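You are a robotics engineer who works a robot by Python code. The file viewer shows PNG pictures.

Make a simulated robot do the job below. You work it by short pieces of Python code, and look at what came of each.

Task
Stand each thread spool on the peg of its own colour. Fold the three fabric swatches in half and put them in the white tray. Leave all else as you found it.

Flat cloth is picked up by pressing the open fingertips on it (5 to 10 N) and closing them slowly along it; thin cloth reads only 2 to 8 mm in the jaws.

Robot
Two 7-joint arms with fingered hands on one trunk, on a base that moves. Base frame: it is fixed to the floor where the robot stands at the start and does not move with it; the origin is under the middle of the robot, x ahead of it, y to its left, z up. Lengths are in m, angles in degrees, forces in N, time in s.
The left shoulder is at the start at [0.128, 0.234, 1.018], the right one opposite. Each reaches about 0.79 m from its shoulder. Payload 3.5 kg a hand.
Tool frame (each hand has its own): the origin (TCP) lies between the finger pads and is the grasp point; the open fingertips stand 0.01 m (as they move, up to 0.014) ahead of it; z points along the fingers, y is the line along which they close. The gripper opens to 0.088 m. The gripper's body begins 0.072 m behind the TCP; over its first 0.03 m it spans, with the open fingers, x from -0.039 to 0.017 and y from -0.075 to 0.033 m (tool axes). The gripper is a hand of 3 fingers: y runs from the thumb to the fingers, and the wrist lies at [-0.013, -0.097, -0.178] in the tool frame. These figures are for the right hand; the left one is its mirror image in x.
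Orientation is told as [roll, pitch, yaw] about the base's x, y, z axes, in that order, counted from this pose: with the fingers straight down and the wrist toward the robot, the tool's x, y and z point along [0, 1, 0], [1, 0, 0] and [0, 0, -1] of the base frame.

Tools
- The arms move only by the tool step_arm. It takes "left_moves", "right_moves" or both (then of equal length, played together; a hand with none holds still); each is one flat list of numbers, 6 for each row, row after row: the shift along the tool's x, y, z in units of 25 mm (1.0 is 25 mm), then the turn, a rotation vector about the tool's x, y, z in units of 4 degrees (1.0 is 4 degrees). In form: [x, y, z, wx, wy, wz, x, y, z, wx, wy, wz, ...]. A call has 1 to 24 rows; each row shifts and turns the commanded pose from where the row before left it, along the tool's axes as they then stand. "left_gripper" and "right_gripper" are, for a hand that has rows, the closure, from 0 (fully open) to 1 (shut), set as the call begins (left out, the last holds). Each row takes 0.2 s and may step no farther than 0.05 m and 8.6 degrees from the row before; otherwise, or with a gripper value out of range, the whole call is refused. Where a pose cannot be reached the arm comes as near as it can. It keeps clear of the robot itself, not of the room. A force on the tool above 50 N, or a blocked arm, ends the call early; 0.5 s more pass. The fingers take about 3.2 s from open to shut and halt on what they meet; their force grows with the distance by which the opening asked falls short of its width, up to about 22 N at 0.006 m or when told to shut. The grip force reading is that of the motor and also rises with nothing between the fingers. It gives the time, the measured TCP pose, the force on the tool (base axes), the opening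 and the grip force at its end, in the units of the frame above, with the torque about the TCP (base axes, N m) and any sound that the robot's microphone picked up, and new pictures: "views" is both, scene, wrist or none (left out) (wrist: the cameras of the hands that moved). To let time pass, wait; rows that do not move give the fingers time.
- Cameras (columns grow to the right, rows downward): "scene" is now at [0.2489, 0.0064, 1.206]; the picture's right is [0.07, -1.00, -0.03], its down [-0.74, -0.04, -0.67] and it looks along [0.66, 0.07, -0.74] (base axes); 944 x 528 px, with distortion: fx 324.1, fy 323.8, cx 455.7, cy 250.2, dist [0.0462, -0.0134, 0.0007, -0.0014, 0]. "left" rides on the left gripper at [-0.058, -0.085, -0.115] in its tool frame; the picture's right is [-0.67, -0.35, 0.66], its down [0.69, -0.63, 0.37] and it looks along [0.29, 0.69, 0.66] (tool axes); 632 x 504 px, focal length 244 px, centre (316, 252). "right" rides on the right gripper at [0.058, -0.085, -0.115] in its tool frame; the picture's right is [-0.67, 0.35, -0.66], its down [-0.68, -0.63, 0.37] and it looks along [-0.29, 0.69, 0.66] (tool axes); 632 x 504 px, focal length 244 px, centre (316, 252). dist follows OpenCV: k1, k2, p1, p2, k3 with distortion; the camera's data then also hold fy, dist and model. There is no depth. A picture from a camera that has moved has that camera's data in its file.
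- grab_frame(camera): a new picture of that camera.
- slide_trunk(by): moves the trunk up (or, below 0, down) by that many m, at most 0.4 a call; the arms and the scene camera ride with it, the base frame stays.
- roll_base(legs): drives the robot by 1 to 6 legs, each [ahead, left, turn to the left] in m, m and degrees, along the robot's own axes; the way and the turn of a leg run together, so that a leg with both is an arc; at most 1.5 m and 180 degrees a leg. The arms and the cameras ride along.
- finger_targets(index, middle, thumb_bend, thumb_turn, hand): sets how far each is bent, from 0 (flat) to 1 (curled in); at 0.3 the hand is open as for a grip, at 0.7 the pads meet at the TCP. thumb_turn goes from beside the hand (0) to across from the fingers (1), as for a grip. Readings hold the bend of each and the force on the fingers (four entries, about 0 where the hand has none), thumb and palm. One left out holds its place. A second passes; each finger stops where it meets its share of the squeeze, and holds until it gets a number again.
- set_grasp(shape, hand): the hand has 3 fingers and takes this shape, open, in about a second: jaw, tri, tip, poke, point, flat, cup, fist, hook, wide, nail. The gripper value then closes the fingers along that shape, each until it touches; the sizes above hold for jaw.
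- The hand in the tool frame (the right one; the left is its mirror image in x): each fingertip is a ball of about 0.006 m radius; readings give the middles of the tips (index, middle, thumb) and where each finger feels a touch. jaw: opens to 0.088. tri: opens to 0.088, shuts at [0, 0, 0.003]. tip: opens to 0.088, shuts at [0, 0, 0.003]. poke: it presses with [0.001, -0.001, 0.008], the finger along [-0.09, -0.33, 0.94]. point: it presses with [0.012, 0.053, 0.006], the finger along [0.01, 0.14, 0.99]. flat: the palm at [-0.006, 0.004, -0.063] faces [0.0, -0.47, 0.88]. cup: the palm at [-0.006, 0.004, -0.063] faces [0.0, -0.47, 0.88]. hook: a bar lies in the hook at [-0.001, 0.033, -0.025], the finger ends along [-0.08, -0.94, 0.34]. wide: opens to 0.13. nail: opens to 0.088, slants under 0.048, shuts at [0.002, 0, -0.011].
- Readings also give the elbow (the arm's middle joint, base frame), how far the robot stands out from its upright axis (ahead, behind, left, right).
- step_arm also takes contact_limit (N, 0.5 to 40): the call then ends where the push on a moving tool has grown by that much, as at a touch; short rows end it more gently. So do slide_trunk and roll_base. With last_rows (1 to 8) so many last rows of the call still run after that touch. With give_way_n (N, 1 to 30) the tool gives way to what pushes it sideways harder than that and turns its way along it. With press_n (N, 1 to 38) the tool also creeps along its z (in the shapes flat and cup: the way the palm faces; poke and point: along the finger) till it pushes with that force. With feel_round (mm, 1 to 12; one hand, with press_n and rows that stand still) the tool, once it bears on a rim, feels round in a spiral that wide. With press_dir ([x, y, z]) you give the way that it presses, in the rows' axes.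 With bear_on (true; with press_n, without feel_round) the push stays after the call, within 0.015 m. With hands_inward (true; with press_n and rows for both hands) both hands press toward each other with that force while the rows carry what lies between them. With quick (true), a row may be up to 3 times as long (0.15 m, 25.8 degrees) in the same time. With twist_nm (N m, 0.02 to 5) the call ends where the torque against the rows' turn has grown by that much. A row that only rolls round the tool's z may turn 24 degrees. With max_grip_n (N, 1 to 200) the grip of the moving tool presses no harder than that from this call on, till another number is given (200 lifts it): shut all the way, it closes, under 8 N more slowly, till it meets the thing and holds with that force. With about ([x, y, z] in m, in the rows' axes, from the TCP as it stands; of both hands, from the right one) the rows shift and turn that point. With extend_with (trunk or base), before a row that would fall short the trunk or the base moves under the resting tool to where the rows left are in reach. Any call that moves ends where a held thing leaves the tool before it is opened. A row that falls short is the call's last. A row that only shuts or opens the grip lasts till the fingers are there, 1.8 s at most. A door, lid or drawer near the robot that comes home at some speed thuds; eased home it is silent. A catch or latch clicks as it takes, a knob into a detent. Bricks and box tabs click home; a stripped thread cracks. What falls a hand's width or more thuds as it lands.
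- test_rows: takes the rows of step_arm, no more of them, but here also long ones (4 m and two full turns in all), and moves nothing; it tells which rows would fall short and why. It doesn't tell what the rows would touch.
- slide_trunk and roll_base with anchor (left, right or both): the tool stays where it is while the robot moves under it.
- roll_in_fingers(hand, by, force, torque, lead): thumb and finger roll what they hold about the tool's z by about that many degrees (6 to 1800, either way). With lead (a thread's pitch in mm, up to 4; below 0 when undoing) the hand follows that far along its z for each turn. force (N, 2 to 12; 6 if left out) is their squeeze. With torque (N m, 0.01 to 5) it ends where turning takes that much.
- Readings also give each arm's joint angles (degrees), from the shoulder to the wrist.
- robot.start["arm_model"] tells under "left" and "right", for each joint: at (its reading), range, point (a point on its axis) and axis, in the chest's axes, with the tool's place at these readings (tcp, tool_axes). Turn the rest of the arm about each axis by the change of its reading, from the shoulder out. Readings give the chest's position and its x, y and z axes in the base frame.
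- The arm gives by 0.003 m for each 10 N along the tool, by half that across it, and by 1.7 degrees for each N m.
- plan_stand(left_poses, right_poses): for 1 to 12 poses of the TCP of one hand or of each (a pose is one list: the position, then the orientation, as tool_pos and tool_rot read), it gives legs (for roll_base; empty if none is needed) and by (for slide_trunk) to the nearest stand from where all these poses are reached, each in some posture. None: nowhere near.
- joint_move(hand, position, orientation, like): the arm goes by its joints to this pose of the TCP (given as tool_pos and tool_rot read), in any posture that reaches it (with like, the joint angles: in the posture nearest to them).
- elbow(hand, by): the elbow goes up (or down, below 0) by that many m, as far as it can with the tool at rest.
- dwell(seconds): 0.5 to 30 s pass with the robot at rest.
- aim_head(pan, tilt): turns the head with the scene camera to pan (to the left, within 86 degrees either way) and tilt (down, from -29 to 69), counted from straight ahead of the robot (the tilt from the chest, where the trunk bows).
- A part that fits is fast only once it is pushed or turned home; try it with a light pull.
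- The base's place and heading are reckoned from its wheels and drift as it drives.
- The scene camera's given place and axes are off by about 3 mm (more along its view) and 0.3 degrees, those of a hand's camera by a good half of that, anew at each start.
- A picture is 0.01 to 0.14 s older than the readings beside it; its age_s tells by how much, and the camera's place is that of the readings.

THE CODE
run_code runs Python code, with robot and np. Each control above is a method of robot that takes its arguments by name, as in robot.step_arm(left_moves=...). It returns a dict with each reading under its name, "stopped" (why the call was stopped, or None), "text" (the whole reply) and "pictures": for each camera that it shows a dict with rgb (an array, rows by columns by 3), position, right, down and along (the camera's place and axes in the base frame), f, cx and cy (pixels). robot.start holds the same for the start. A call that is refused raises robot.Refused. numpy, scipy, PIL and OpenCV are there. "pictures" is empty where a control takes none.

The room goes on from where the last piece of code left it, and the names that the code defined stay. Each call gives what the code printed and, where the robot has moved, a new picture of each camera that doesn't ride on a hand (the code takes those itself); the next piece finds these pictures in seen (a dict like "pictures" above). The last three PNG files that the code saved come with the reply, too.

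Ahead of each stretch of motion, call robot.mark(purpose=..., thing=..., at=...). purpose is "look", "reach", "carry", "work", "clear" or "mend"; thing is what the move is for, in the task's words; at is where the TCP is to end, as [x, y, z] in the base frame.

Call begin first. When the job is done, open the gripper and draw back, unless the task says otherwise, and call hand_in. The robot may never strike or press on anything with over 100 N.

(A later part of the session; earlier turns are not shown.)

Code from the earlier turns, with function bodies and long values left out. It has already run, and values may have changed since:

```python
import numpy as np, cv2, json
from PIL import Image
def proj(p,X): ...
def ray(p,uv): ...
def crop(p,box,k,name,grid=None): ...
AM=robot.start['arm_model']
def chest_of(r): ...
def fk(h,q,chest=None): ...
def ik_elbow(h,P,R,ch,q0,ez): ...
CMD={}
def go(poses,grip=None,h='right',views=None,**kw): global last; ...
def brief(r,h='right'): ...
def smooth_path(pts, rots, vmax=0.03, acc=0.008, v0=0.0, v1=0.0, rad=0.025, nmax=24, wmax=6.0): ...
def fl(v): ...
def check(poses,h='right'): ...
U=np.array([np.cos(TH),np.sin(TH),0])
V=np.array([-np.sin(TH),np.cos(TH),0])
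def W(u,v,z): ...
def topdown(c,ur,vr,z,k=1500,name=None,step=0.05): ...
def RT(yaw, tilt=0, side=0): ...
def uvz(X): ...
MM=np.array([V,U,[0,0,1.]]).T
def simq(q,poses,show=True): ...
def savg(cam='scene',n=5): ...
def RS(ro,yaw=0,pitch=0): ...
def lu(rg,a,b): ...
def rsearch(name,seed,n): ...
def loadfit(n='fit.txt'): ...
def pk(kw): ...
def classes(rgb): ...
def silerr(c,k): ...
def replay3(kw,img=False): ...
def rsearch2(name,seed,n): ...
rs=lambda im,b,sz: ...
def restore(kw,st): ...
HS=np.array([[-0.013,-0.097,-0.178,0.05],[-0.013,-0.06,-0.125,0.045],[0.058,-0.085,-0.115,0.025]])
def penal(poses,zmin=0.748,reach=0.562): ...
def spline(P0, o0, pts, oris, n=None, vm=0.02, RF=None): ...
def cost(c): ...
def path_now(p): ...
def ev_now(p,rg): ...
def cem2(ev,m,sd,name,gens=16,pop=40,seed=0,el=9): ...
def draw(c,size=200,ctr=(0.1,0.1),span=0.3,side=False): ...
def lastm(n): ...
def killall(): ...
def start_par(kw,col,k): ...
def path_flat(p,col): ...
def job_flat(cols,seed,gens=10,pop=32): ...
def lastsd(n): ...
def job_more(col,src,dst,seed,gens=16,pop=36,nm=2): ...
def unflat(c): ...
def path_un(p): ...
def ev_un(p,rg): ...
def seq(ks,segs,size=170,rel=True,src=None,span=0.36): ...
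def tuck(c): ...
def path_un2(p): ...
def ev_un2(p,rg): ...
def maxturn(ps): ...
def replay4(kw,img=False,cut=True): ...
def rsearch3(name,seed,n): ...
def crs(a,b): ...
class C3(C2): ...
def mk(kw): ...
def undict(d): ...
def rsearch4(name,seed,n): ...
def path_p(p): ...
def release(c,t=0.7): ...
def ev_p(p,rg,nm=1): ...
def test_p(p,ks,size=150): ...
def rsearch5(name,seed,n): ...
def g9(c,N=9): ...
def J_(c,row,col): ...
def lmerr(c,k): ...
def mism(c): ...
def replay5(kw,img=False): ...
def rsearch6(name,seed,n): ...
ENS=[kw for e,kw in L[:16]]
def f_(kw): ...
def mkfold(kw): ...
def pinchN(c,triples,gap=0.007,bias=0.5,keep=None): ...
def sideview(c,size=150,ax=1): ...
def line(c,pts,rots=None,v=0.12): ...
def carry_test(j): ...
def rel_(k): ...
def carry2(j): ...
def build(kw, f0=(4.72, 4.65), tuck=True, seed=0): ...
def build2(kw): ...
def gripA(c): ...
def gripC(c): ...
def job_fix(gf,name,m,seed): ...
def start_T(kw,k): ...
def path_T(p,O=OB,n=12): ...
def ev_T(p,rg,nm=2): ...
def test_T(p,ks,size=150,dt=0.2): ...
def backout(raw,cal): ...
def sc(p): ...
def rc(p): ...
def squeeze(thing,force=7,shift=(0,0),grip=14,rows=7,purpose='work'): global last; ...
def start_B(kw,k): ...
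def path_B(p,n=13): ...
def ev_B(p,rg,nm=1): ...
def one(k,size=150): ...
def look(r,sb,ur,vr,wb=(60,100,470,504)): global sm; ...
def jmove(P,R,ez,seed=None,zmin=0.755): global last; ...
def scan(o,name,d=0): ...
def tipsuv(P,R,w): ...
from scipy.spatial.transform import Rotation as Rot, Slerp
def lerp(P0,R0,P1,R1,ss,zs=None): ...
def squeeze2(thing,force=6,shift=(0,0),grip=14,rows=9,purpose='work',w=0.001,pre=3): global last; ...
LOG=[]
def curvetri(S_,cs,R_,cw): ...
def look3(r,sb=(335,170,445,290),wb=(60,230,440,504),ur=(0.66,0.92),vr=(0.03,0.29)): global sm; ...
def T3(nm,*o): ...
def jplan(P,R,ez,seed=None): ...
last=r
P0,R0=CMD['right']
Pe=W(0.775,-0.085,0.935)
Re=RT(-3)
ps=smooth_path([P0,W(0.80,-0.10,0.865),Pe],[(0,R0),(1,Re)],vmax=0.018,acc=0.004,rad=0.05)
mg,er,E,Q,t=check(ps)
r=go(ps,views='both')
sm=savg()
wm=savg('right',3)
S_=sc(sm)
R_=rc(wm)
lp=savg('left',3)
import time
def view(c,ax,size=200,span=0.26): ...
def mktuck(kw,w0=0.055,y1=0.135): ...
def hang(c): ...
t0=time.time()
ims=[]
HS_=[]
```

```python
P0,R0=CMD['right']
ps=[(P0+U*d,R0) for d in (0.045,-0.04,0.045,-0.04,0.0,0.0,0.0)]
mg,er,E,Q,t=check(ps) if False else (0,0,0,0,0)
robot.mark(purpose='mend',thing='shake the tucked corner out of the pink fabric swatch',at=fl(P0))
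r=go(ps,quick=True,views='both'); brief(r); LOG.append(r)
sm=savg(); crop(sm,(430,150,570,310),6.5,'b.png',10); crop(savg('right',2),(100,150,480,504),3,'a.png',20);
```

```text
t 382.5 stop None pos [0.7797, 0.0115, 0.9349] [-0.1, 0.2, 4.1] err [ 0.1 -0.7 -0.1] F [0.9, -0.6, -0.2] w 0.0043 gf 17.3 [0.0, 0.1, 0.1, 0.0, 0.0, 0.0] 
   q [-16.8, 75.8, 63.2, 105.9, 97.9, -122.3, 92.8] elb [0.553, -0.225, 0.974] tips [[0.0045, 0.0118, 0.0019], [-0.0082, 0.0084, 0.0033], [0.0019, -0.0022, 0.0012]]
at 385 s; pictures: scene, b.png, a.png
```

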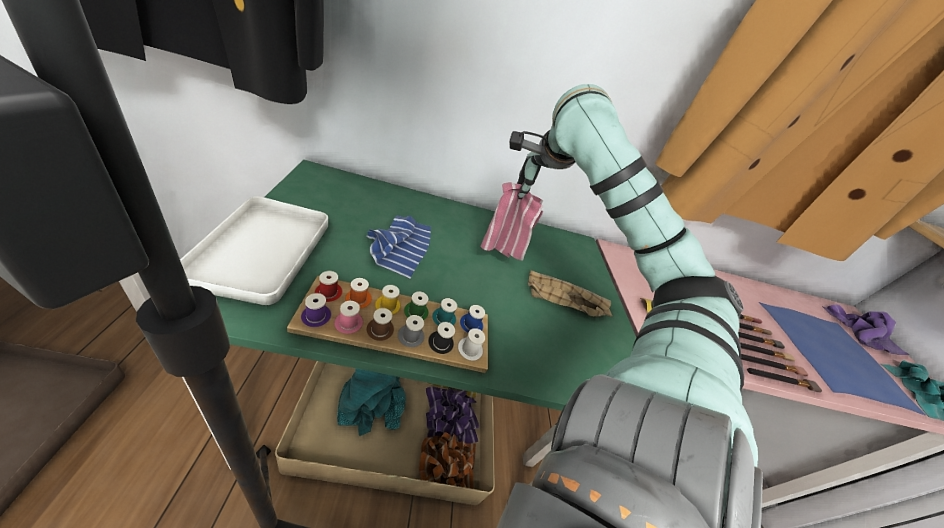

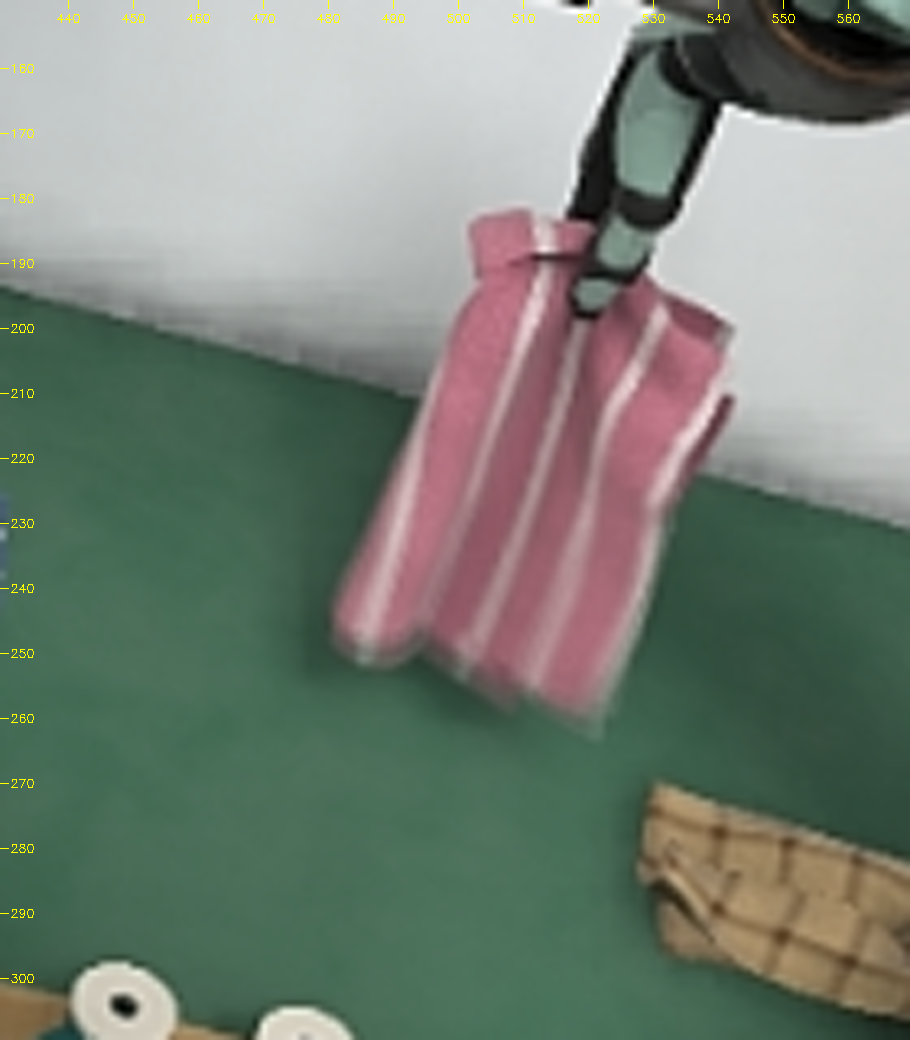

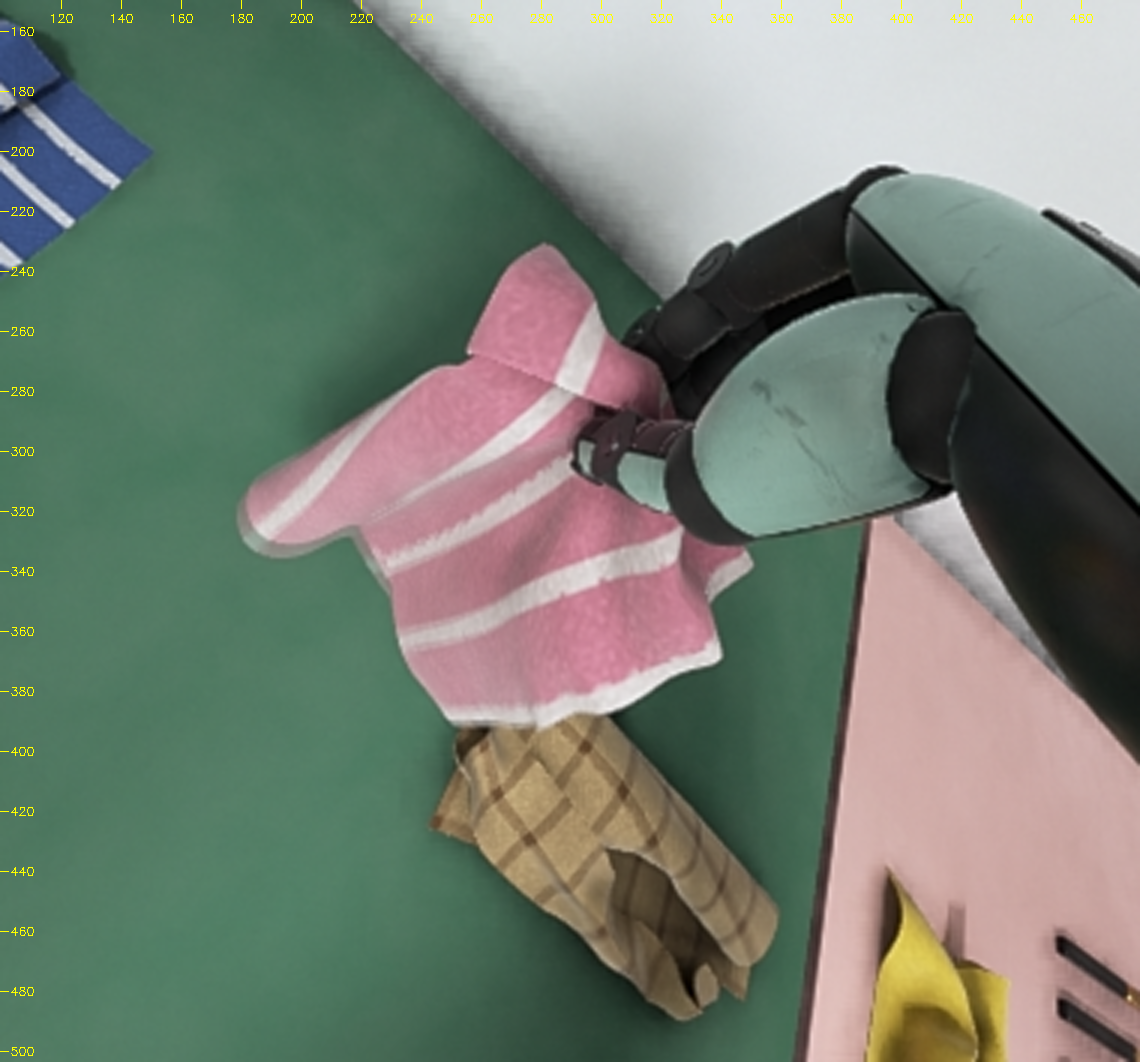

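```python
sm=savg(n=2); wm=savg('right',1)
crop(sm,(465,170,565,280),9,'b.png',10); crop(wm,(150,210,380,420),4.6,'a.png',10)
topdown(sc(savg(n=4)),(0.50,0.86),(0.20,0.52),0.748,2600,'c.png',step=0.025);
```

```text
at 385 s; pictures: b.png, a.png, c.png
```

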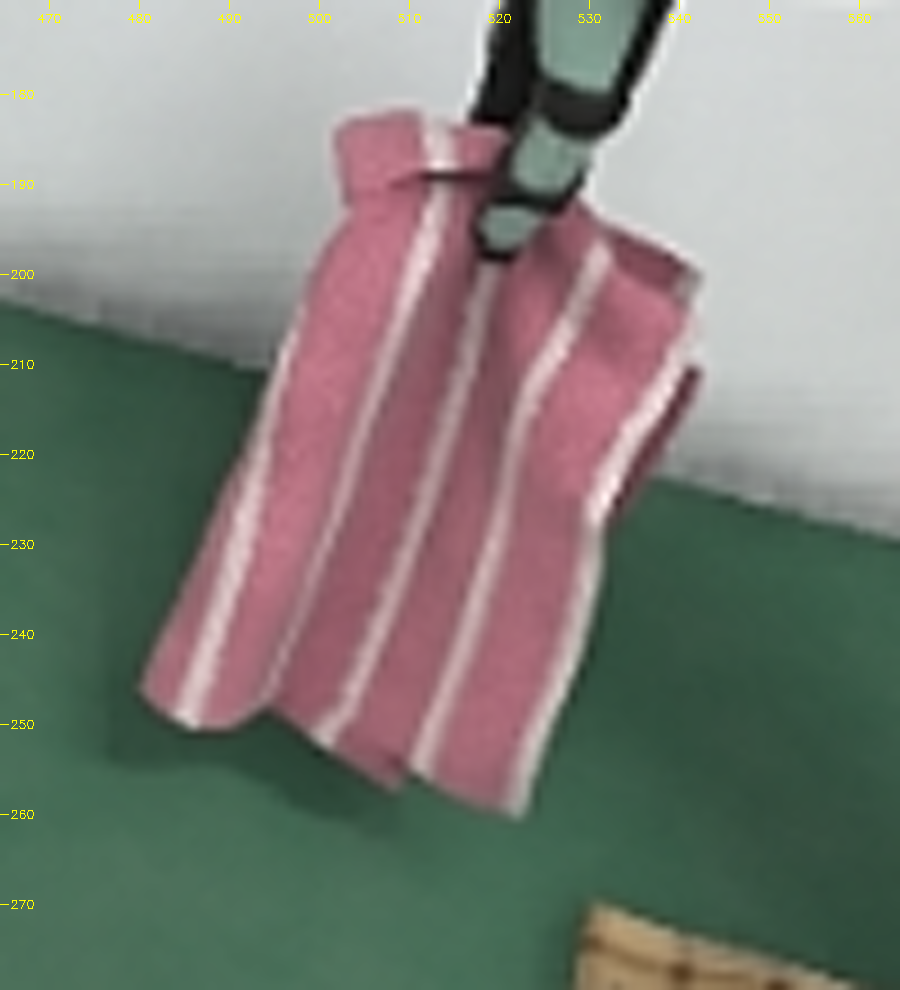

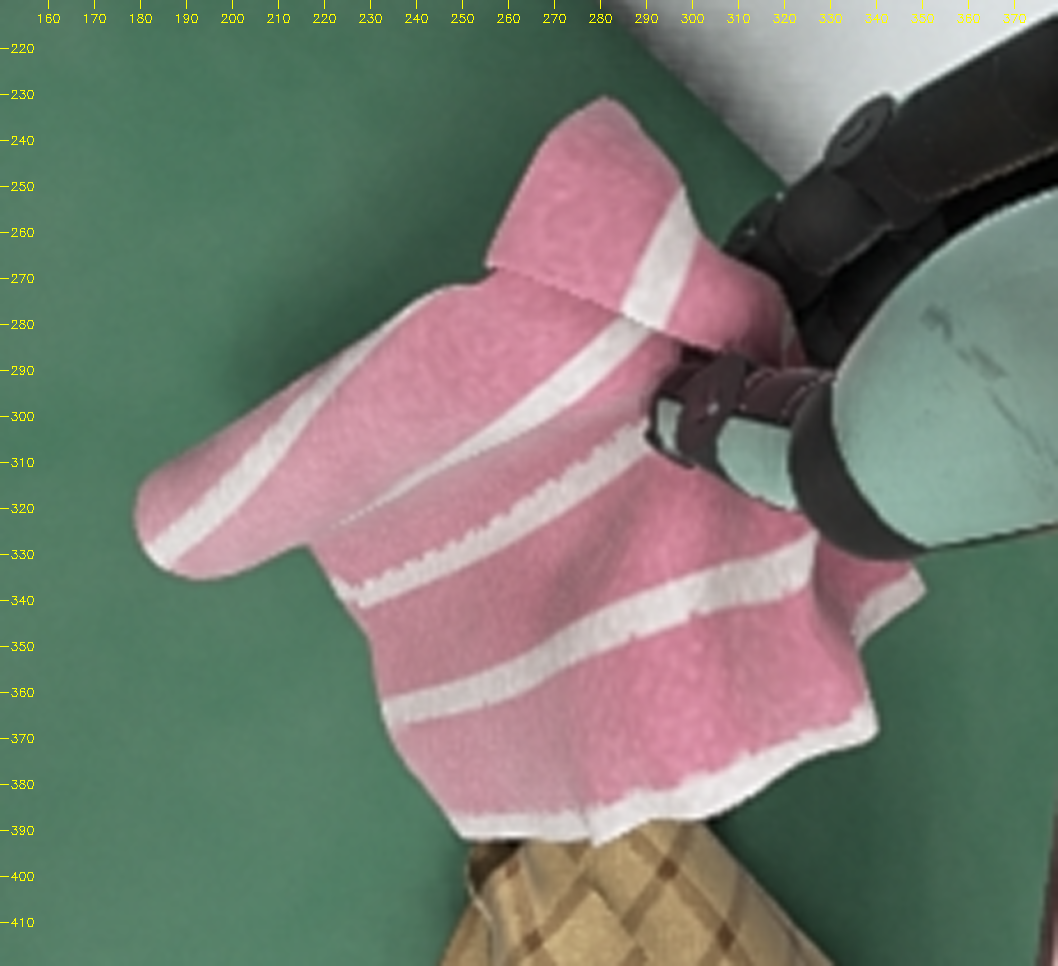

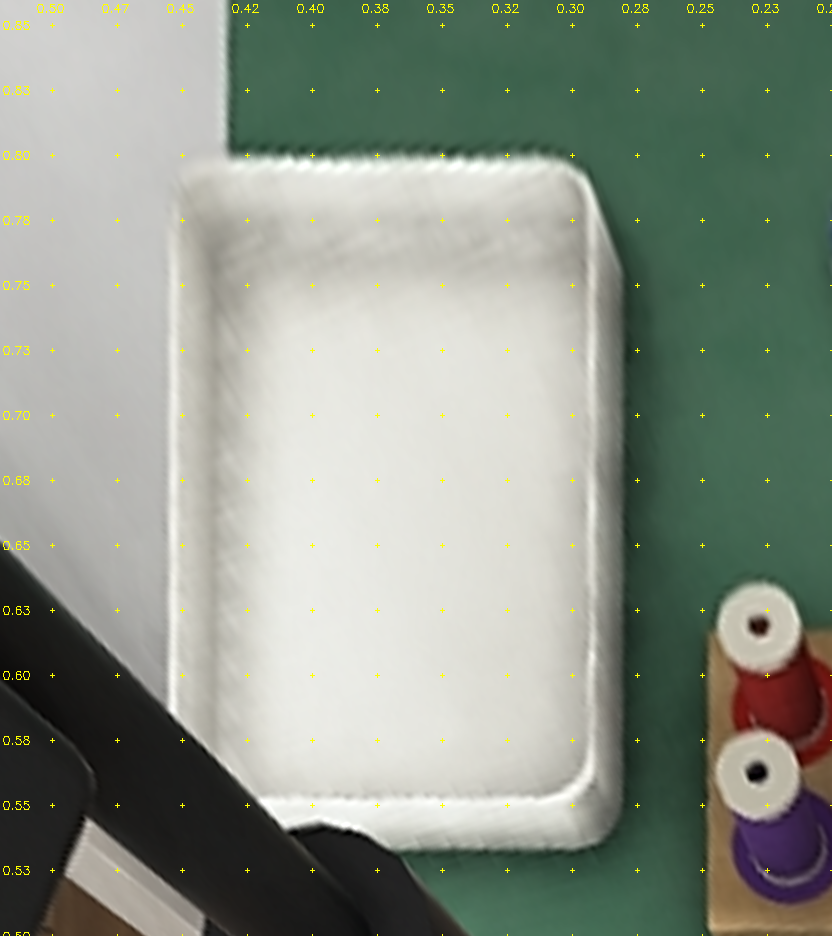

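```python
S_=sc(sm); R_=rc(wm)
T3('s4 end',(S_,(485.5,250)),(R_,(184,331)))
T3('s5 end',(S_,(494.5,247.5)),(R_,(217,327)))
T3('s6 end',(S_,(501,252)),(R_,(225,339)))
T3('s7 end',(S_,(511.3,255.3)),(R_,(233.5,365)))
T3('s8 end',(S_,(522,260)),(R_,(250,391)))
for px in [(508.7,257.3),(480.3,246.3)]:
    d=ray(S_,np.array(px))[0]
    for z in (0.785,0.79,0.80): X=S_['position']+d*(z-S_['position'][2])/d[2]; print(px,np.round(uvz(X),3))
print(uvz(S_['position']))
```

```text
s4 end [ 0.7605 -0.0596  0.7878] [0. 0.]
s5 end [ 0.781  -0.0831  0.7851] [0.6 1.3]
s6 end [ 0.777  -0.0994  0.7804] [0.3 0.6]
s7 end [ 0.7569 -0.1172  0.7942] [0.2 0.4]
s8 end [ 0.7438 -0.1407  0.8001] [1.2 2.6]
(508.7, 257.3) [ 0.759 -0.114  0.785]
(508.7, 257.3) [ 0.753 -0.112  0.79 ]
(508.7, 257.3) [ 0.74  -0.108  0.8  ]
(480.3, 246.3) [ 0.772 -0.048  0.785]
(480.3, 246.3) [ 0.766 -0.047  0.79 ]
(480.3, 246.3) [ 0.753 -0.044  0.8  ]
[0.2096 0.0806 1.2208]
at 385 s; pictures: none, as the robot has not moved
```

```python
P0,R0=CMD['right']
Pe=W(0.605,0.368,0.935); Re=RS(8,0,0)
ps=smooth_path([P0,W(0.75,0.20,0.945),Pe],[(0,R0),(1,Re)],vmax=0.033,acc=0.005,rad=0.15)
mg,er,E,Q,t=check(ps); print(len(ps),mg,er,t); print(np.c_[Q,np.array([uvz(e) for e in E])*1000][::3].round(0)); print(Q[-1].round(0),uvz(E[-1]))
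a=sm['rgb'].copy(); S_=sc(sm)
def overlay(a,P,R,Eb=None):
    for c,rad in list(zip(P+HS[:,:3]@R.T,HS[:,3]))+[(P,0.01)]+([(Eb,0.06)] if Eb is not None else []):
        px=proj(S_,c)[0]; d=np.linalg.norm(c-S_['position']); cv2.circle(a,tuple(px.astype(int)),int(324*rad/d*1.15),(255,0,0),1)
overlay(a,*ps[-1],E[-1]); overlay(a,W(0.59,0.37,0.87),RS(8,0,0))
crop(a,(0,0,500,400),2.2,'a.png',50)
print(HS, np.linalg.norm((Pe+HS[:,:3]@Re.T)[:,:2]-[0.302,0.25],axis=1))
```

```text
22 1.0 0.09327491713841354 every row is in reach
[[ -17.   76.   63.  106.   98. -122.   93.  522. -292.  976.]
 [ -16.   81.   58.  106.   99. -120.   99.  534. -279.  994.]
 [ -12.   95.   46.  104.  100. -111.  107.  556. -240. 1047.]
 [ -14.  119.   32.   98.  105.  -89.  112.  555. -164. 1140.]
 [ -24.  139.   34.   91.  112.  -78.  117.  534.  -76. 1186.]
 [ -35.  146.   49.   84.  114.  -82.  125.  529.  -28. 1177.]
 [ -50.  146.   71.   80.  110.  -96.  135.  542.  -14. 1146.]
 [ -57.  146.   83.   79.  108. -104.  139.  549.  -10. 1128.]]
[ -57.  146.   83.   79.  108. -104.  139.] [ 0.5487 -0.0102  1.1283]
[[-0.013 -0.097 -0.178  0.05 ]
 [-0.013 -0.06  -0.125  0.045]
 [ 0.058 -0.085 -0.115  0.025]] [0.214  0.2492 0.2746]
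at 385 s; pictures: scene, a.png
```

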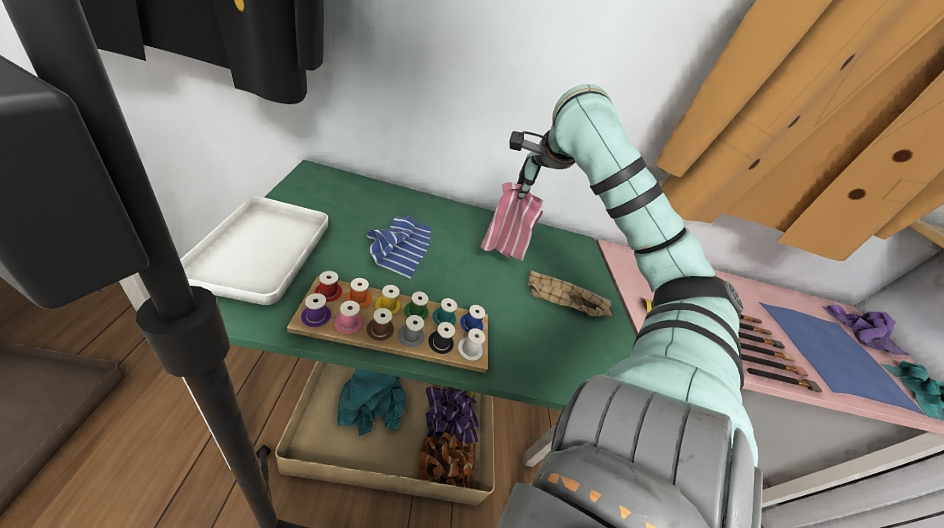

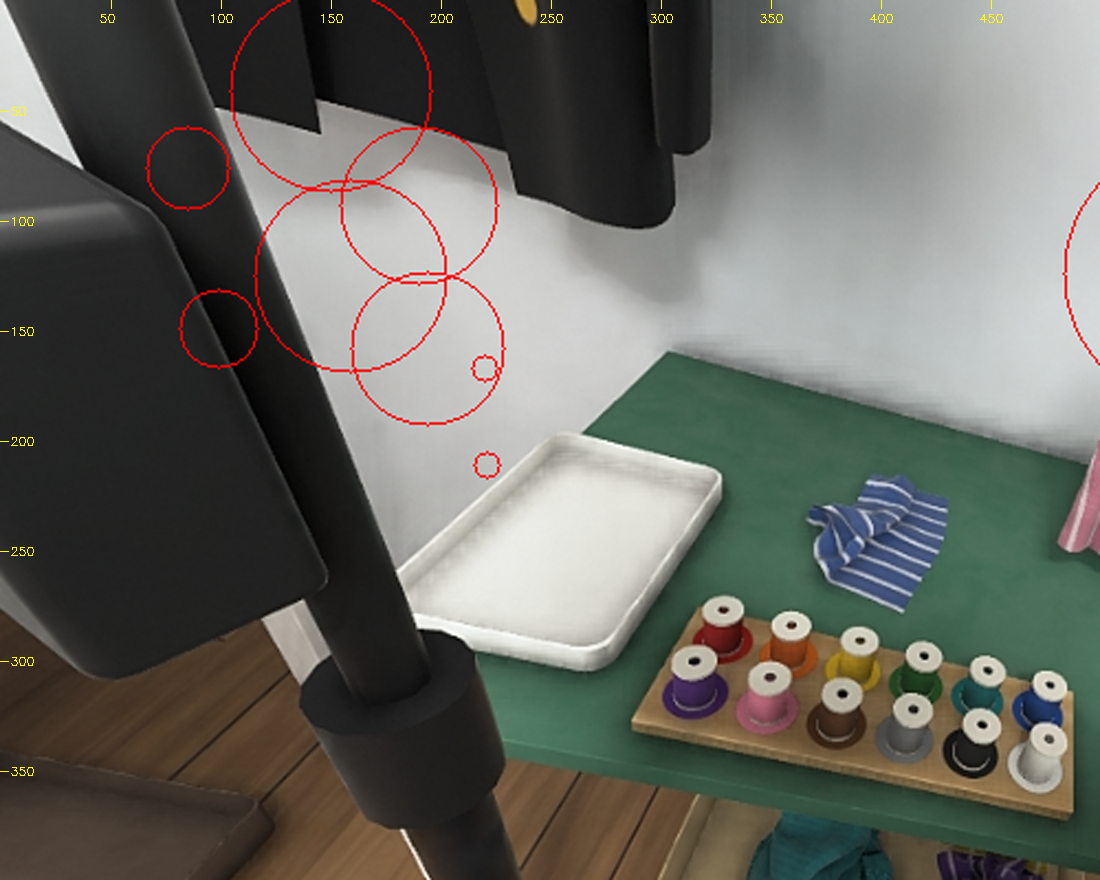

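```python
def jplan(P,R,ez,seed=None,n=9):
    ch=chest_of(last); q0=np.array(last['right_joint angles']); q,e=ik_elbow('right',P,R,ch,q0 if seed is None else np.array(seed,float),ez)
    out=[fk('right',q0+(q-q0)*t_,ch) for t_ in np.linspace(0,1,n)]
    print('err',round(e,4),'q',q.round(0))
    for o in out: print(np.round(np.r_[uvz(o[0]),uvz(o[2][3])],3), np.degrees(Rot.from_matrix(MM.T@o[1]@RT(0).T@MM).as_rotvec()).round(0))
    return q
print(AM['right']['range'])
for ez in (0.92,0.97):
    jplan(Pe,Re,ez,seed=[60,60,-20,70,80,-130,150])
jplan(W(0.76,0.10,0.94),RS(8,0,0),0.93,seed=[30,70,10,90,80,-110,110]);
```

```text
[[-66.0, 170.0], [-23.0, 147.0], [-147.0, 147.0], [2.0, 144.0], [-164.0, 164.0], [-164.0, 164.0], [-172.0, 172.0]]
err 0.0003 q [  84.   46.  -30.   87.  103. -163.  160.]
[ 0.772 -0.089  0.938  0.521 -0.293  0.974] [ 0. -0.  3.]
[ 0.772 -0.061  0.893  0.532 -0.268  0.938] [-6. -5.  8.]
[ 0.765 -0.014  0.855  0.545 -0.231  0.908] [-12.  -8.  10.]
[ 0.752  0.046  0.83   0.558 -0.185  0.887] [-17.  -9.  11.]
[ 0.732  0.115  0.82   0.568 -0.132  0.878] [-19.  -9.  10.]
[ 0.707  0.186  0.826  0.573 -0.075  0.882] [-19.  -8.   8.]
[ 0.676  0.254  0.848  0.574 -0.017  0.898] [-16.  -7.   5.]
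[0.642 0.316 0.885 0.567 0.037 0.928] [-9. -7.  3.]
[0.605 0.368 0.935 0.553 0.085 0.967] [-0. -8. -0.]
err 0.0 q [  84.   47.  -31.   87.  103. -162.  160.]
[ 0.772 -0.089  0.938  0.521 -0.293  0.974] [ 0. -0.  3.]
[ 0.771 -0.06   0.893  0.533 -0.268  0.938] [-6. -5.  8.]
[ 0.765 -0.013  0.855  0.546 -0.231  0.908] [-12.  -8.  10.]
[ 0.752  0.048  0.83   0.558 -0.185  0.888] [-17.  -9.  11.]
[ 0.732  0.117  0.82   0.568 -0.132  0.88 ] [-19.  -9.  10.]
[ 0.706  0.188  0.827  0.574 -0.075  0.884] [-19.  -8.   8.]
[ 0.675  0.256  0.849  0.575 -0.018  0.901] [-16.  -7.   5.]
[0.641 0.317 0.886 0.568 0.036 0.93 ] [-9. -7.  2.]
[0.605 0.368 0.935 0.554 0.084 0.97 ] [ 0. -8. -0.]
err 0.0 q [  36.   71.   22.  104.   96. -142.  115.]
[ 0.772 -0.089  0.938  0.521 -0.293  0.974] [ 0. -0.  3.]
[ 0.773 -0.071  0.929  0.53  -0.279  0.96 ] [-1. -2.  3.]
[ 0.774 -0.05   0.922  0.538 -0.264  0.949] [-2. -3.  4.]
[ 0.774 -0.028  0.917  0.547 -0.247  0.94 ] [-2. -4.  3.]
[ 0.773 -0.004  0.916  0.556 -0.228  0.933] [-3. -5.  3.]
[ 0.771  0.021  0.917  0.564 -0.208  0.929] [-2. -6.  2.]
[ 0.768  0.047  0.921  0.572 -0.187  0.926] [-2. -7.  2.]
[ 0.765  0.074  0.929  0.578 -0.165  0.927] [-1. -7.  1.]
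[ 0.76   0.1    0.94   0.585 -0.143  0.93 ] [ 0. -8. -0.]
at 385 s; pictures: none, as the robot has not moved
```

```python
ch=chest_of(last); lo,hi=np.array(AM['right']['range']).T
for ro,yw,pi in [(10,0,0),(20,0,0),(30,0,0),(20,-10,0),(20,0,10),(20,0,-10)]:
    R=RS(ro,yw,pi); print('roll,yaw,pitch',ro,yw,pi,'z axis',np.round([R[:,2]@U,R[:,2]@V,R[2,2]],2))
    for P in [W(0.60,0.36,0.92),W(0.68,0.36,0.84),W(0.74,0.365,0.745)]:
        s=''
        for ez in (0.88,0.94,1.0,1.06):
            q,e=ik_elbow('right',P,R,ch,np.array([60,60,-20,70,80,-130,140.]),ez); z=fk('right',q,ch)[2][3][2]
            s+=' | %.2f e%.3f %s'%(z,e,q.round(0).astype(int).tolist())
        print('  ',s)
```

```text
roll,yaw,pitch 10 0 0 z axis [-0.    0.17 -0.98]
    | 0.95 e0.000 [79, 46, -27, 93, 102, -163, 162] | 0.95 e0.000 [79, 47, -28, 93, 102, -163, 162] | 1.00 e0.000 [87, 56, -45, 93, 101, -143, 156] | 1.06 e0.000 [101, 64, -67, 94, 102, -124, 152]
    | 0.88 e0.000 [67, 37, -11, 81, 56, -130, 118] | 0.94 e0.000 [74, 53, -35, 81, 73, -120, 129] | 1.00 e0.000 [86, 62, -59, 82, 82, -107, 133] | 1.06 e0.000 [102, 66, -86, 82, 88, -92, 134]
    | 0.88 e0.000 [66, 40, -20, 61, 44, -97, 104] | 0.94 e0.000 [76, 53, -52, 62, 64, -88, 116] | 1.00 e0.000 [91, 58, -85, 62, 78, -74, 121] | 1.06 e0.000 [110, 54, -124, 62, 94, -55, 123]
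roll,yaw,pitch 20 0 0 z axis [-0.    0.34 -0.94]
    | 0.88 e0.000 [69, 34, -8, 100, 80, -161, 149] | 0.94 e0.000 [75, 51, -26, 100, 88, -144, 155] | 1.00 e0.000 [84, 62, -45, 101, 91, -128, 155] | 1.06 e0.000 [99, 69, -67, 101, 93, -112, 154]
    | 0.88 e0.000 [63, 44, -15, 88, 58, -118, 123] | 0.94 e0.000 [70, 58, -36, 88, 69, -108, 132] | 1.00 e0.000 [83, 67, -59, 89, 75, -96, 137] | 1.06 e0.000 [100, 71, -86, 89, 80, -82, 140]
    | 0.88 e0.000 [62, 47, -25, 69, 48, -87, 111] | 0.94 e0.000 [72, 58, -53, 70, 60, -77, 122] | 1.00 e0.000 [88, 63, -84, 70, 69, -65, 129] | 1.06 e0.000 [108, 60, -121, 70, 78, -48, 135]
roll,yaw,pitch 30 0 0 z axis [-0.    0.5  -0.87]
    | 0.88 e0.000 [65, 41, -11, 106, 71, -140, 146] | 0.94 e0.000 [71, 56, -27, 107, 79, -128, 153] | 1.00 e0.000 [81, 67, -45, 107, 82, -114, 156] | 1.06 e0.000 [96, 74, -68, 108, 83, -101, 158]
    | 0.88 e0.000 [58, 50, -17, 94, 56, -105, 127] | 0.94 e0.000 [66, 63, -36, 94, 63, -95, 136] | 1.00 e0.000 [79, 72, -59, 95, 67, -84, 142] | 1.06 e0.000 [99, 75, -88, 95, 69, -72, 148]
    | 0.88 e0.000 [58, 52, -28, 75, 46, -75, 117] | 0.94 e0.000 [69, 63, -54, 76, 54, -66, 129] | 1.00 e0.000 [86, 67, -85, 76, 59, -55, 139] | 1.06 e0.000 [107, 64, -122, 76, 61, -41, 152]
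roll,yaw,pitch 20 -10 0 z axis [-0.06  0.34 -0.94]
    | 0.88 e0.000 [67, 37, -7, 101, 75, -147, 132] | 0.94 e0.000 [72, 54, -24, 102, 84, -131, 138] | 1.00 e0.000 [82, 65, -43, 102, 87, -116, 139] | 1.06 e0.000 [97, 73, -66, 103, 89, -101, 140]
    | 0.88 e0.000 [61, 47, -13, 89, 60, -109, 110] | 0.94 e0.000 [68, 61, -34, 89, 69, -98, 118] | 1.00 e0.000 [80, 70, -57, 90, 74, -86, 123] | 1.06 e0.000 [99, 74, -85, 90, 78, -72, 127]
    | 0.88 e0.000 [60, 49, -23, 70, 51, -80, 97] | 0.94 e0.000 [70, 60, -51, 70, 62, -69, 108] | 1.00 e0.000 [87, 66, -83, 71, 69, -56, 115] | 1.06 e0.000 [107, 62, -120, 70, 76, -39, 123]
roll,yaw,pitch 20 0 10 z axis [ 0.16  0.34 -0.93]
    | 0.88 e0.000 [68, 37, -15, 104, 68, -154, 145] | 0.94 e0.000 [75, 51, -32, 104, 80, -144, 155] | 1.00 e0.000 [85, 62, -50, 105, 84, -131, 159] | 1.06 e0.000 [100, 68, -71, 105, 86, -118, 160]
    | 0.88 e0.000 [62, 47, -22, 92, 50, -115, 126] | 0.94 e0.000 [70, 59, -41, 93, 60, -108, 136] | 1.00 e0.000 [83, 67, -63, 94, 66, -99, 144] | 1.06 e0.000 [101, 70, -90, 94, 70, -87, 149]
    | 0.88 e0.000 [61, 49, -33, 74, 39, -86, 119] | 0.94 e0.000 [73, 59, -59, 75, 50, -79, 131] | 1.00 e0.000 [89, 63, -89, 75, 57, -70, 141] | 1.06 e0.000 [109, 58, -124, 75, 64, -56, 152]
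roll,yaw,pitch 20 0 -10 z axis [-0.16  0.34 -0.93]
    | 0.90 e0.000 [71, 38, -8, 95, 95, -163, 157] | 0.94 e0.000 [75, 50, -21, 95, 96, -145, 154] | 1.00 e0.000 [84, 62, -41, 96, 98, -125, 151] | 1.06 e0.000 [98, 70, -64, 96, 100, -107, 148]
    | 0.88 e0.000 [65, 41, -7, 82, 65, -122, 121] | 0.94 e0.000 [71, 57, -31, 82, 78, -108, 128] | 1.00 e0.000 [82, 67, -55, 83, 85, -94, 130] | 1.06 e0.000 [100, 71, -84, 83, 91, -78, 131]
    | 0.88 e0.000 [64, 43, -16, 62, 54, -91, 103] | 0.94 e0.000 [73, 57, -48, 62, 72, -78, 112] | 1.00 e0.000 [89, 62, -82, 63, 84, -63, 116] | 1.06 e0.000 [108, 59, -122, 63, 101, -43, 115]
at 385 s; pictures: none, as the robot has not moved
```

```python
P0,R0=CMD['right']; q0=np.array(last['right_joint angles'])
Pe=W(0.605,0.355,0.925)
for Re,rots,via in [(RS(18,0,0),0.4,W(0.75,0.2,0.93)),(RS(18,0,0),0.25,W(0.79,0.25,0.93)),(RS(25,-8,0),0.25,W(0.79,0.25,0.93)),(RS(25,-8,10),0.25,W(0.80,0.25,0.93))]:
    ps=smooth_path([P0,via,Pe],[(0,R0),(rots,Re),(1,Re)],vmax=0.033,acc=0.005,rad=0.15)
    print(simq(q0,ps,show=False))
Pm=W(0.765,0.05,0.94); Rm=RS(8,0,0)
for ez in (0.93,0.90,0.88):
    qm=jplan(Pm,Rm,ez,seed=[30,70,10,90,80,-110,110],n=5)
    ps=smooth_path([Pm,W(0.73,0.25,0.935),Pe],[(0,Rm),(0.6,RS(18,0,0)),(1,RS(18,0,0))],vmax=0.033,acc=0.005,rad=0.15)
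    print(simq(qm,ps,show=True))
```

```text
(array([-51.1726, 146.    ,  71.8456,  89.1505,  99.7164, -86.5859, 143.7577]), 1, np.float64(0.0357))
(array([  83.0011,   60.5062,  -40.985 ,   99.3549,   93.2985, -133.1775,  154.1552]), 18, np.float64(0.0))
(array([  74.4642,   62.9049,  -32.46  ,  104.8478,   83.1844, -118.4441,  140.7585]), 31, np.float64(0.0))
(array([  68.3968,   55.8154,  -25.911 ,  109.465 ,   70.6427, -125.965 ,  138.7595]), 33, np.float64(0.0))
err 0.0 q [  24.   73.   34.  106.   97. -137.  109.]
[ 0.772 -0.089  0.938  0.521 -0.293  0.974] [ 0. -0.  3.]
[ 0.773 -0.059  0.929  0.534 -0.271  0.955] [-1. -3.  3.]
[ 0.772 -0.025  0.926  0.548 -0.246  0.942] [-1. -5.  2.]
[ 0.77   0.012  0.93   0.561 -0.217  0.933] [-1. -6.  1.]
[ 0.765  0.05   0.94   0.573 -0.186  0.93 ] [ 0. -8. -0.]
    [0.7646 0.0526 0.9399] elb [ 0.5733 -0.185   0.9305] [  24.   73.   33.  106.   97. -137.  109.]
    [0.7585 0.0873 0.9391] elb [ 0.5804 -0.1686  0.9374] [  30.   74.   26.  105.   96. -135.  113.]
    [0.7411 0.1615 0.9369] elb [ 0.592  -0.1236  0.9452] [  44.   73.    9.  104.   93. -132.  121.]
    [0.702  0.2474 0.9331] elb [ 0.5935 -0.059   0.9409] [  58.   66.   -7.  103.   88. -133.  132.]
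    [0.6484 0.3156 0.9285] elb [0.5829 0.0056 0.9437] [  70.   58.  -19.  101.   89. -141.  145.]
    [0.6125 0.3487 0.9256] elb [0.5719 0.0393 0.9472] [  75.   53.  -26.   99.   91. -146.  153.]
    [0.605 0.355 0.925] elb [0.5693 0.0459 0.9481] [  76.   52.  -27.   99.   92. -147.  155.]
(array([  76.0037,   51.7318,  -27.0062,   98.9343,   91.5968, -146.6225,  154.935 ]), 17, np.float64(0.0))
err 0.0 q [  31.   65.   35.  106.   98. -150.  111.]
[ 0.772 -0.089  0.938  0.521 -0.293  0.974] [ 0. -0.  3.]
[ 0.772 -0.067  0.927  0.533 -0.269  0.945] [-1. -3.  4.]
[ 0.772 -0.035  0.922  0.547 -0.237  0.922] [-2. -5.  4.]
[ 0.77   0.005  0.925  0.56  -0.198  0.906] [-2. -6.  2.]
[ 0.765  0.05   0.94   0.573 -0.153  0.9  ] [ 0. -8. -0.]
    [0.7646 0.0526 0.9399] elb [ 0.573  -0.152   0.9003] [  32.   65.   35.  106.   98. -150.  112.]
    [0.7585 0.0873 0.9391] elb [ 0.5779 -0.1342  0.9033] [  36.   65.   28.  106.   96. -149.  115.]
    [0.7411 0.1615 0.9369] elb [ 0.5837 -0.0885  0.9064] [  47.   62.   15.  104.   91. -146.  121.]
    [0.702  0.2474 0.9331] elb [ 0.5787 -0.0297  0.9048] [  58.   56.    2.  103.   86. -145.  131.]
    [0.6484 0.3156 0.9285] elb [0.565  0.0274 0.9109] [  67.   49.  -10.  101.   87. -151.  144.]
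    [0.6125 0.3487 0.9256] elb [0.5532 0.0572 0.9155] [  72.   45.  -16.   99.   89. -156.  153.]
    [0.605 0.355 0.925] elb [0.5506 0.0629 0.9167] [  73.   44.  -18.   99.   90. -157.  155.]
(array([  72.558 ,   43.9437,  -17.604 ,   98.7016,   89.7997, -156.9949,  155.1435]), 7, np.float64(0.0))
err 0.0 q [  37.   59.   37.  106.  101. -163.  115.]
[ 0.772 -0.089  0.938  0.521 -0.293  0.974] [ 0. -0.  3.]
[ 0.771 -0.074  0.925  0.532 -0.267  0.936] [-2. -3.  5.]
[ 0.77  -0.043  0.917  0.546 -0.229  0.906] [-3. -5.  5.]
[ 0.769 -0.001  0.921  0.559 -0.18   0.887] [-2. -6.  3.]
[ 0.765  0.05   0.94   0.57  -0.123  0.881] [ 0. -8. -0.]
    [0.7646 0.0526 0.9399] elb [ 0.5704 -0.1214  0.8806] [  37.   59.   37.  106.  101. -163.  115.]
    [0.7585 0.0873 0.9391] elb [ 0.5725 -0.1008  0.8808] [  42.   58.   32.  106.   98. -161.  118.]
    [0.7411 0.1615 0.9369] elb [ 0.5705 -0.0505  0.879 ] [  51.   53.   21.  104.   90. -158.  122.]
    [0.702  0.2474 0.9331] elb [0.5577 0.0044 0.8768] [  59.   46.   10.  103.   82. -154.  128.]
    [0.6484 0.3156 0.9285] elb [0.5352 0.0581 0.8793] [  66.   38.    0.  100.   81. -161.  141.]
    [0.6125 0.3487 0.9256] elb [0.5354 0.0721 0.8952] [  70.   38.  -10.   99.   87. -163.  152.]
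    [0.605 0.355 0.925] elb [0.5361 0.0747 0.8997] [  71.   39.  -12.   99.   88. -163.  155.]
(array([  71.173 ,   38.8609,  -12.2546,   98.6031,   88.1801, -163.    ,  154.7813]), 1, np.float64(0.0013))
at 385 s; pictures: none, as the robot has not moved
```

```python
Pe=W(0.610,0.352,0.928); Re=RS(20,-6,2)
ps=smooth_path([P0,W(0.795,0.25,0.935),Pe],[(0,R0),(0.22,Re),(1,Re)],vmax=0.031,acc=0.004,rad=0.15)
mg,er,E,Q,t=check(ps); print(len(ps),mg,er,t,maxturn(ps),Q[:,1].max(),Q[-1].round(0))
assert mg>15 and er<1e-3
robot.mark(purpose='carry',thing='folded pink fabric swatch to the white tray',at=fl(W(0.73,0.372,0.745)))
r=go(ps[:11]); q=np.array(r['right_joint angles']); print(q,Q[10].round(0),r['stopped'])
mg,er,E,Q,t=check(ps[11:]); print(mg,er,Q[-1].round(0))
if mg>10 and er<1e-3 and not r['stopped']:
    r=go(ps[11:],views='both'); brief(r); LOG.append(r)
    sm=savg(n=1); crop(sm,(150,110,350,320),5,'b.png',10); crop(r['pictures']['right'],(60,120,440,504),2.8,'a.png',20)
```

```text
24 27.121030821117103 1.253306569447748e-07 every row is in reach 5.236892703996377 94.74698338970258 [  79.   63.  -37.  104.   88. -126.  145.]
[ 20.3  91.6  14.8  98.1  89.3 -87.4  98.9] [ 20.  93.  14.  98.  90. -85.  99.] None
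26.942795456677175 1.2475490633423688e-07 [  79.   63.  -37.  104.   88. -126.  145.]
t 391.3 stop None pos [0.5611, 0.4251, 0.9279] [20.0, -2.1, 13.0] err [-0.3 -0.1 -0.1] F [0.9, 0.2, -0.7] w 0.0043 gf 17.0 [0.1, 0.1, 0.0, 0.0, 0.0, 0.0] 
   q [79.4, 63.5, -36.2, 104.4, 88.9, -127.4, 145.7] elb [0.585, 0.083, 0.985] tips [[0.0045, 0.0118, 0.0019], [-0.0082, 0.0076, 0.0043], [0.0019, -0.0022, 0.0012]]
at 392 s; pictures: scene, b.png, a.png
```

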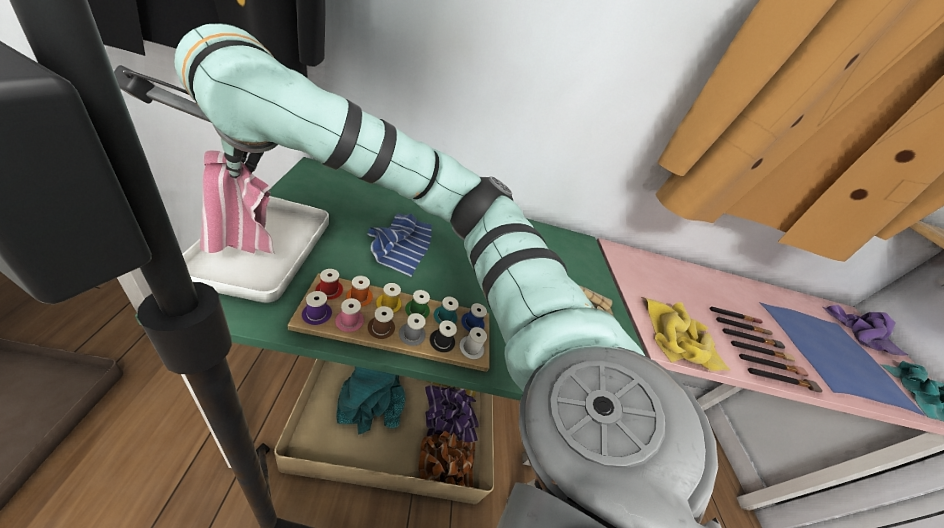

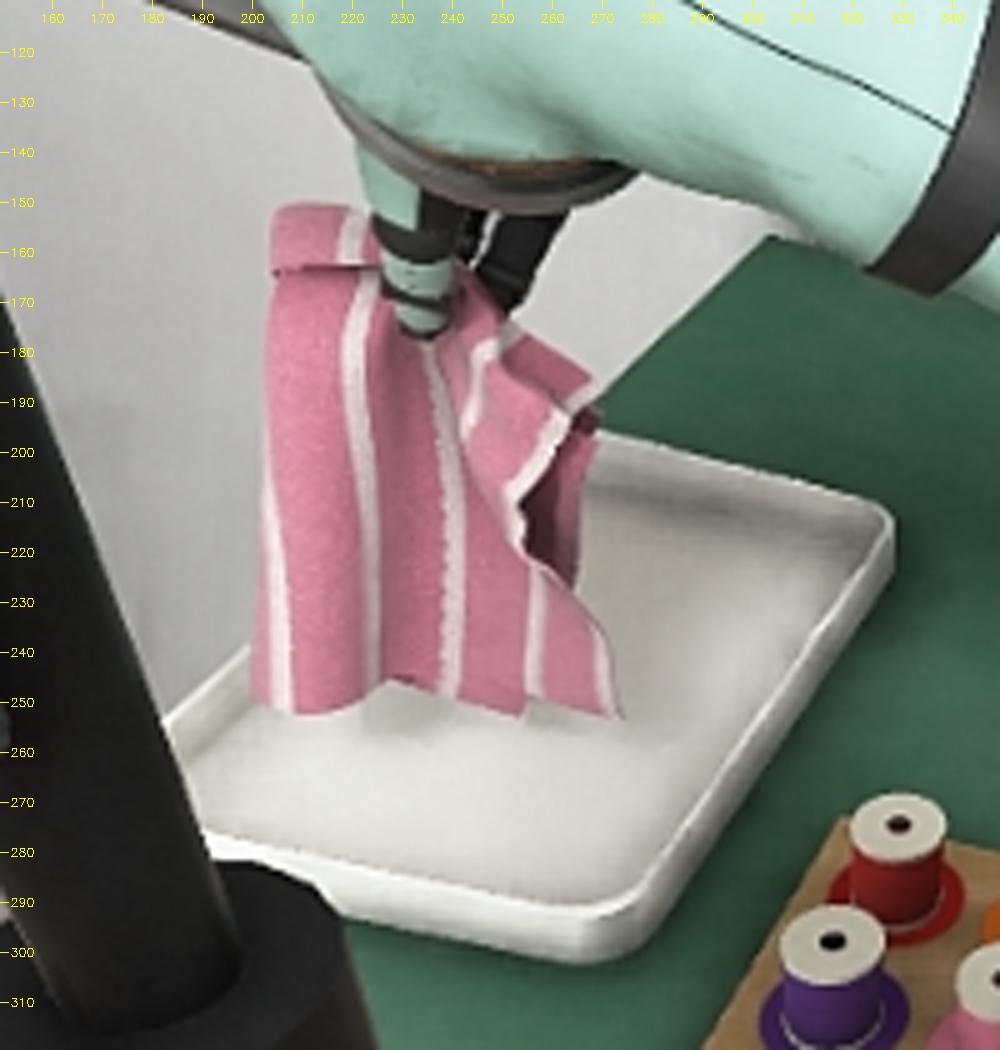

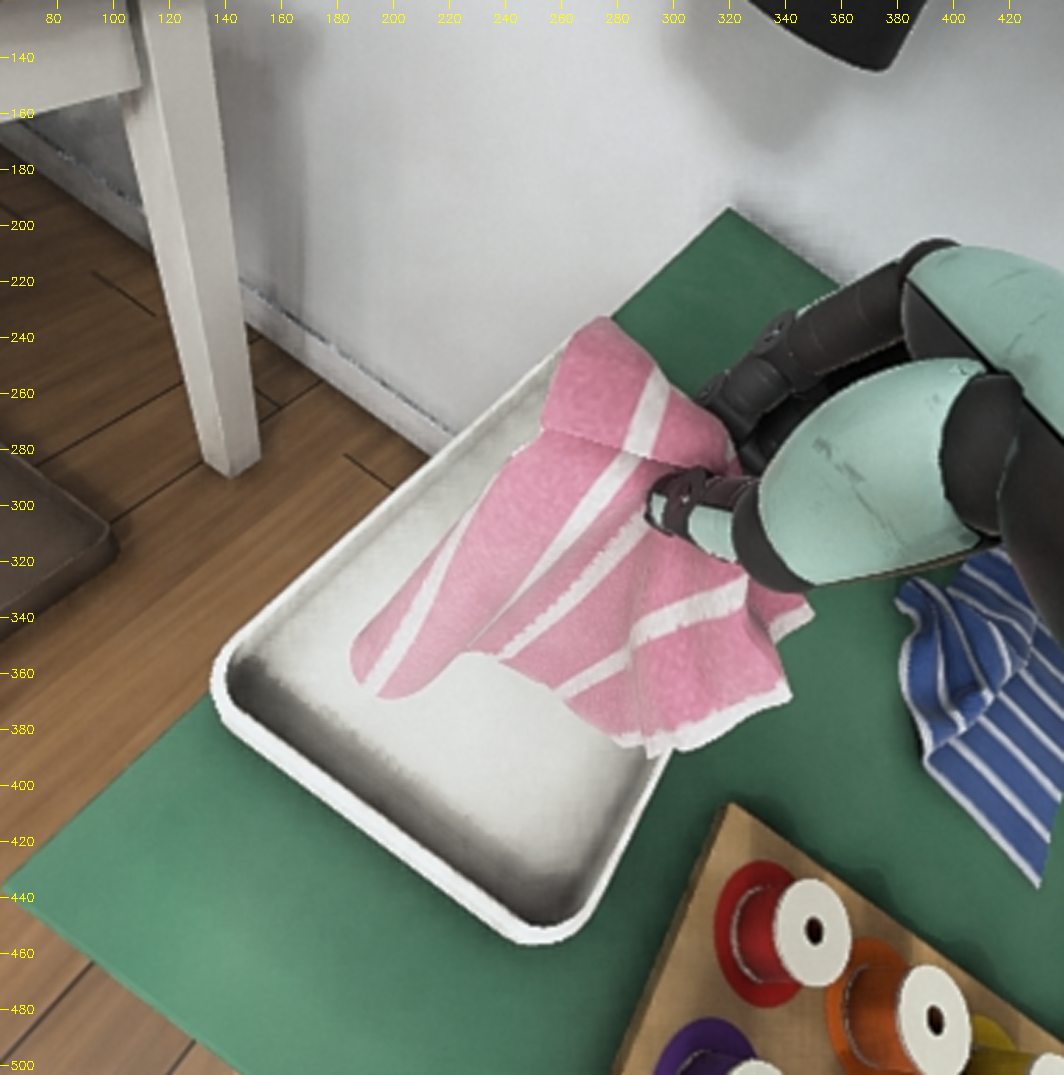

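```python
sm=savg(n=2); wm=savg('right',2); S_=sc(sm); R_=rc(wm)
crop(sm,(185,140,295,270),8,'b.png',10); crop(wm,(170,220,370,410),5,'a.png',10)
topdown(R_,(0.52,0.84),(0.24,0.50),0.748,2800,'c.png',step=0.025);
```

```text
at 392 s; pictures: b.png, a.png, c.png
```

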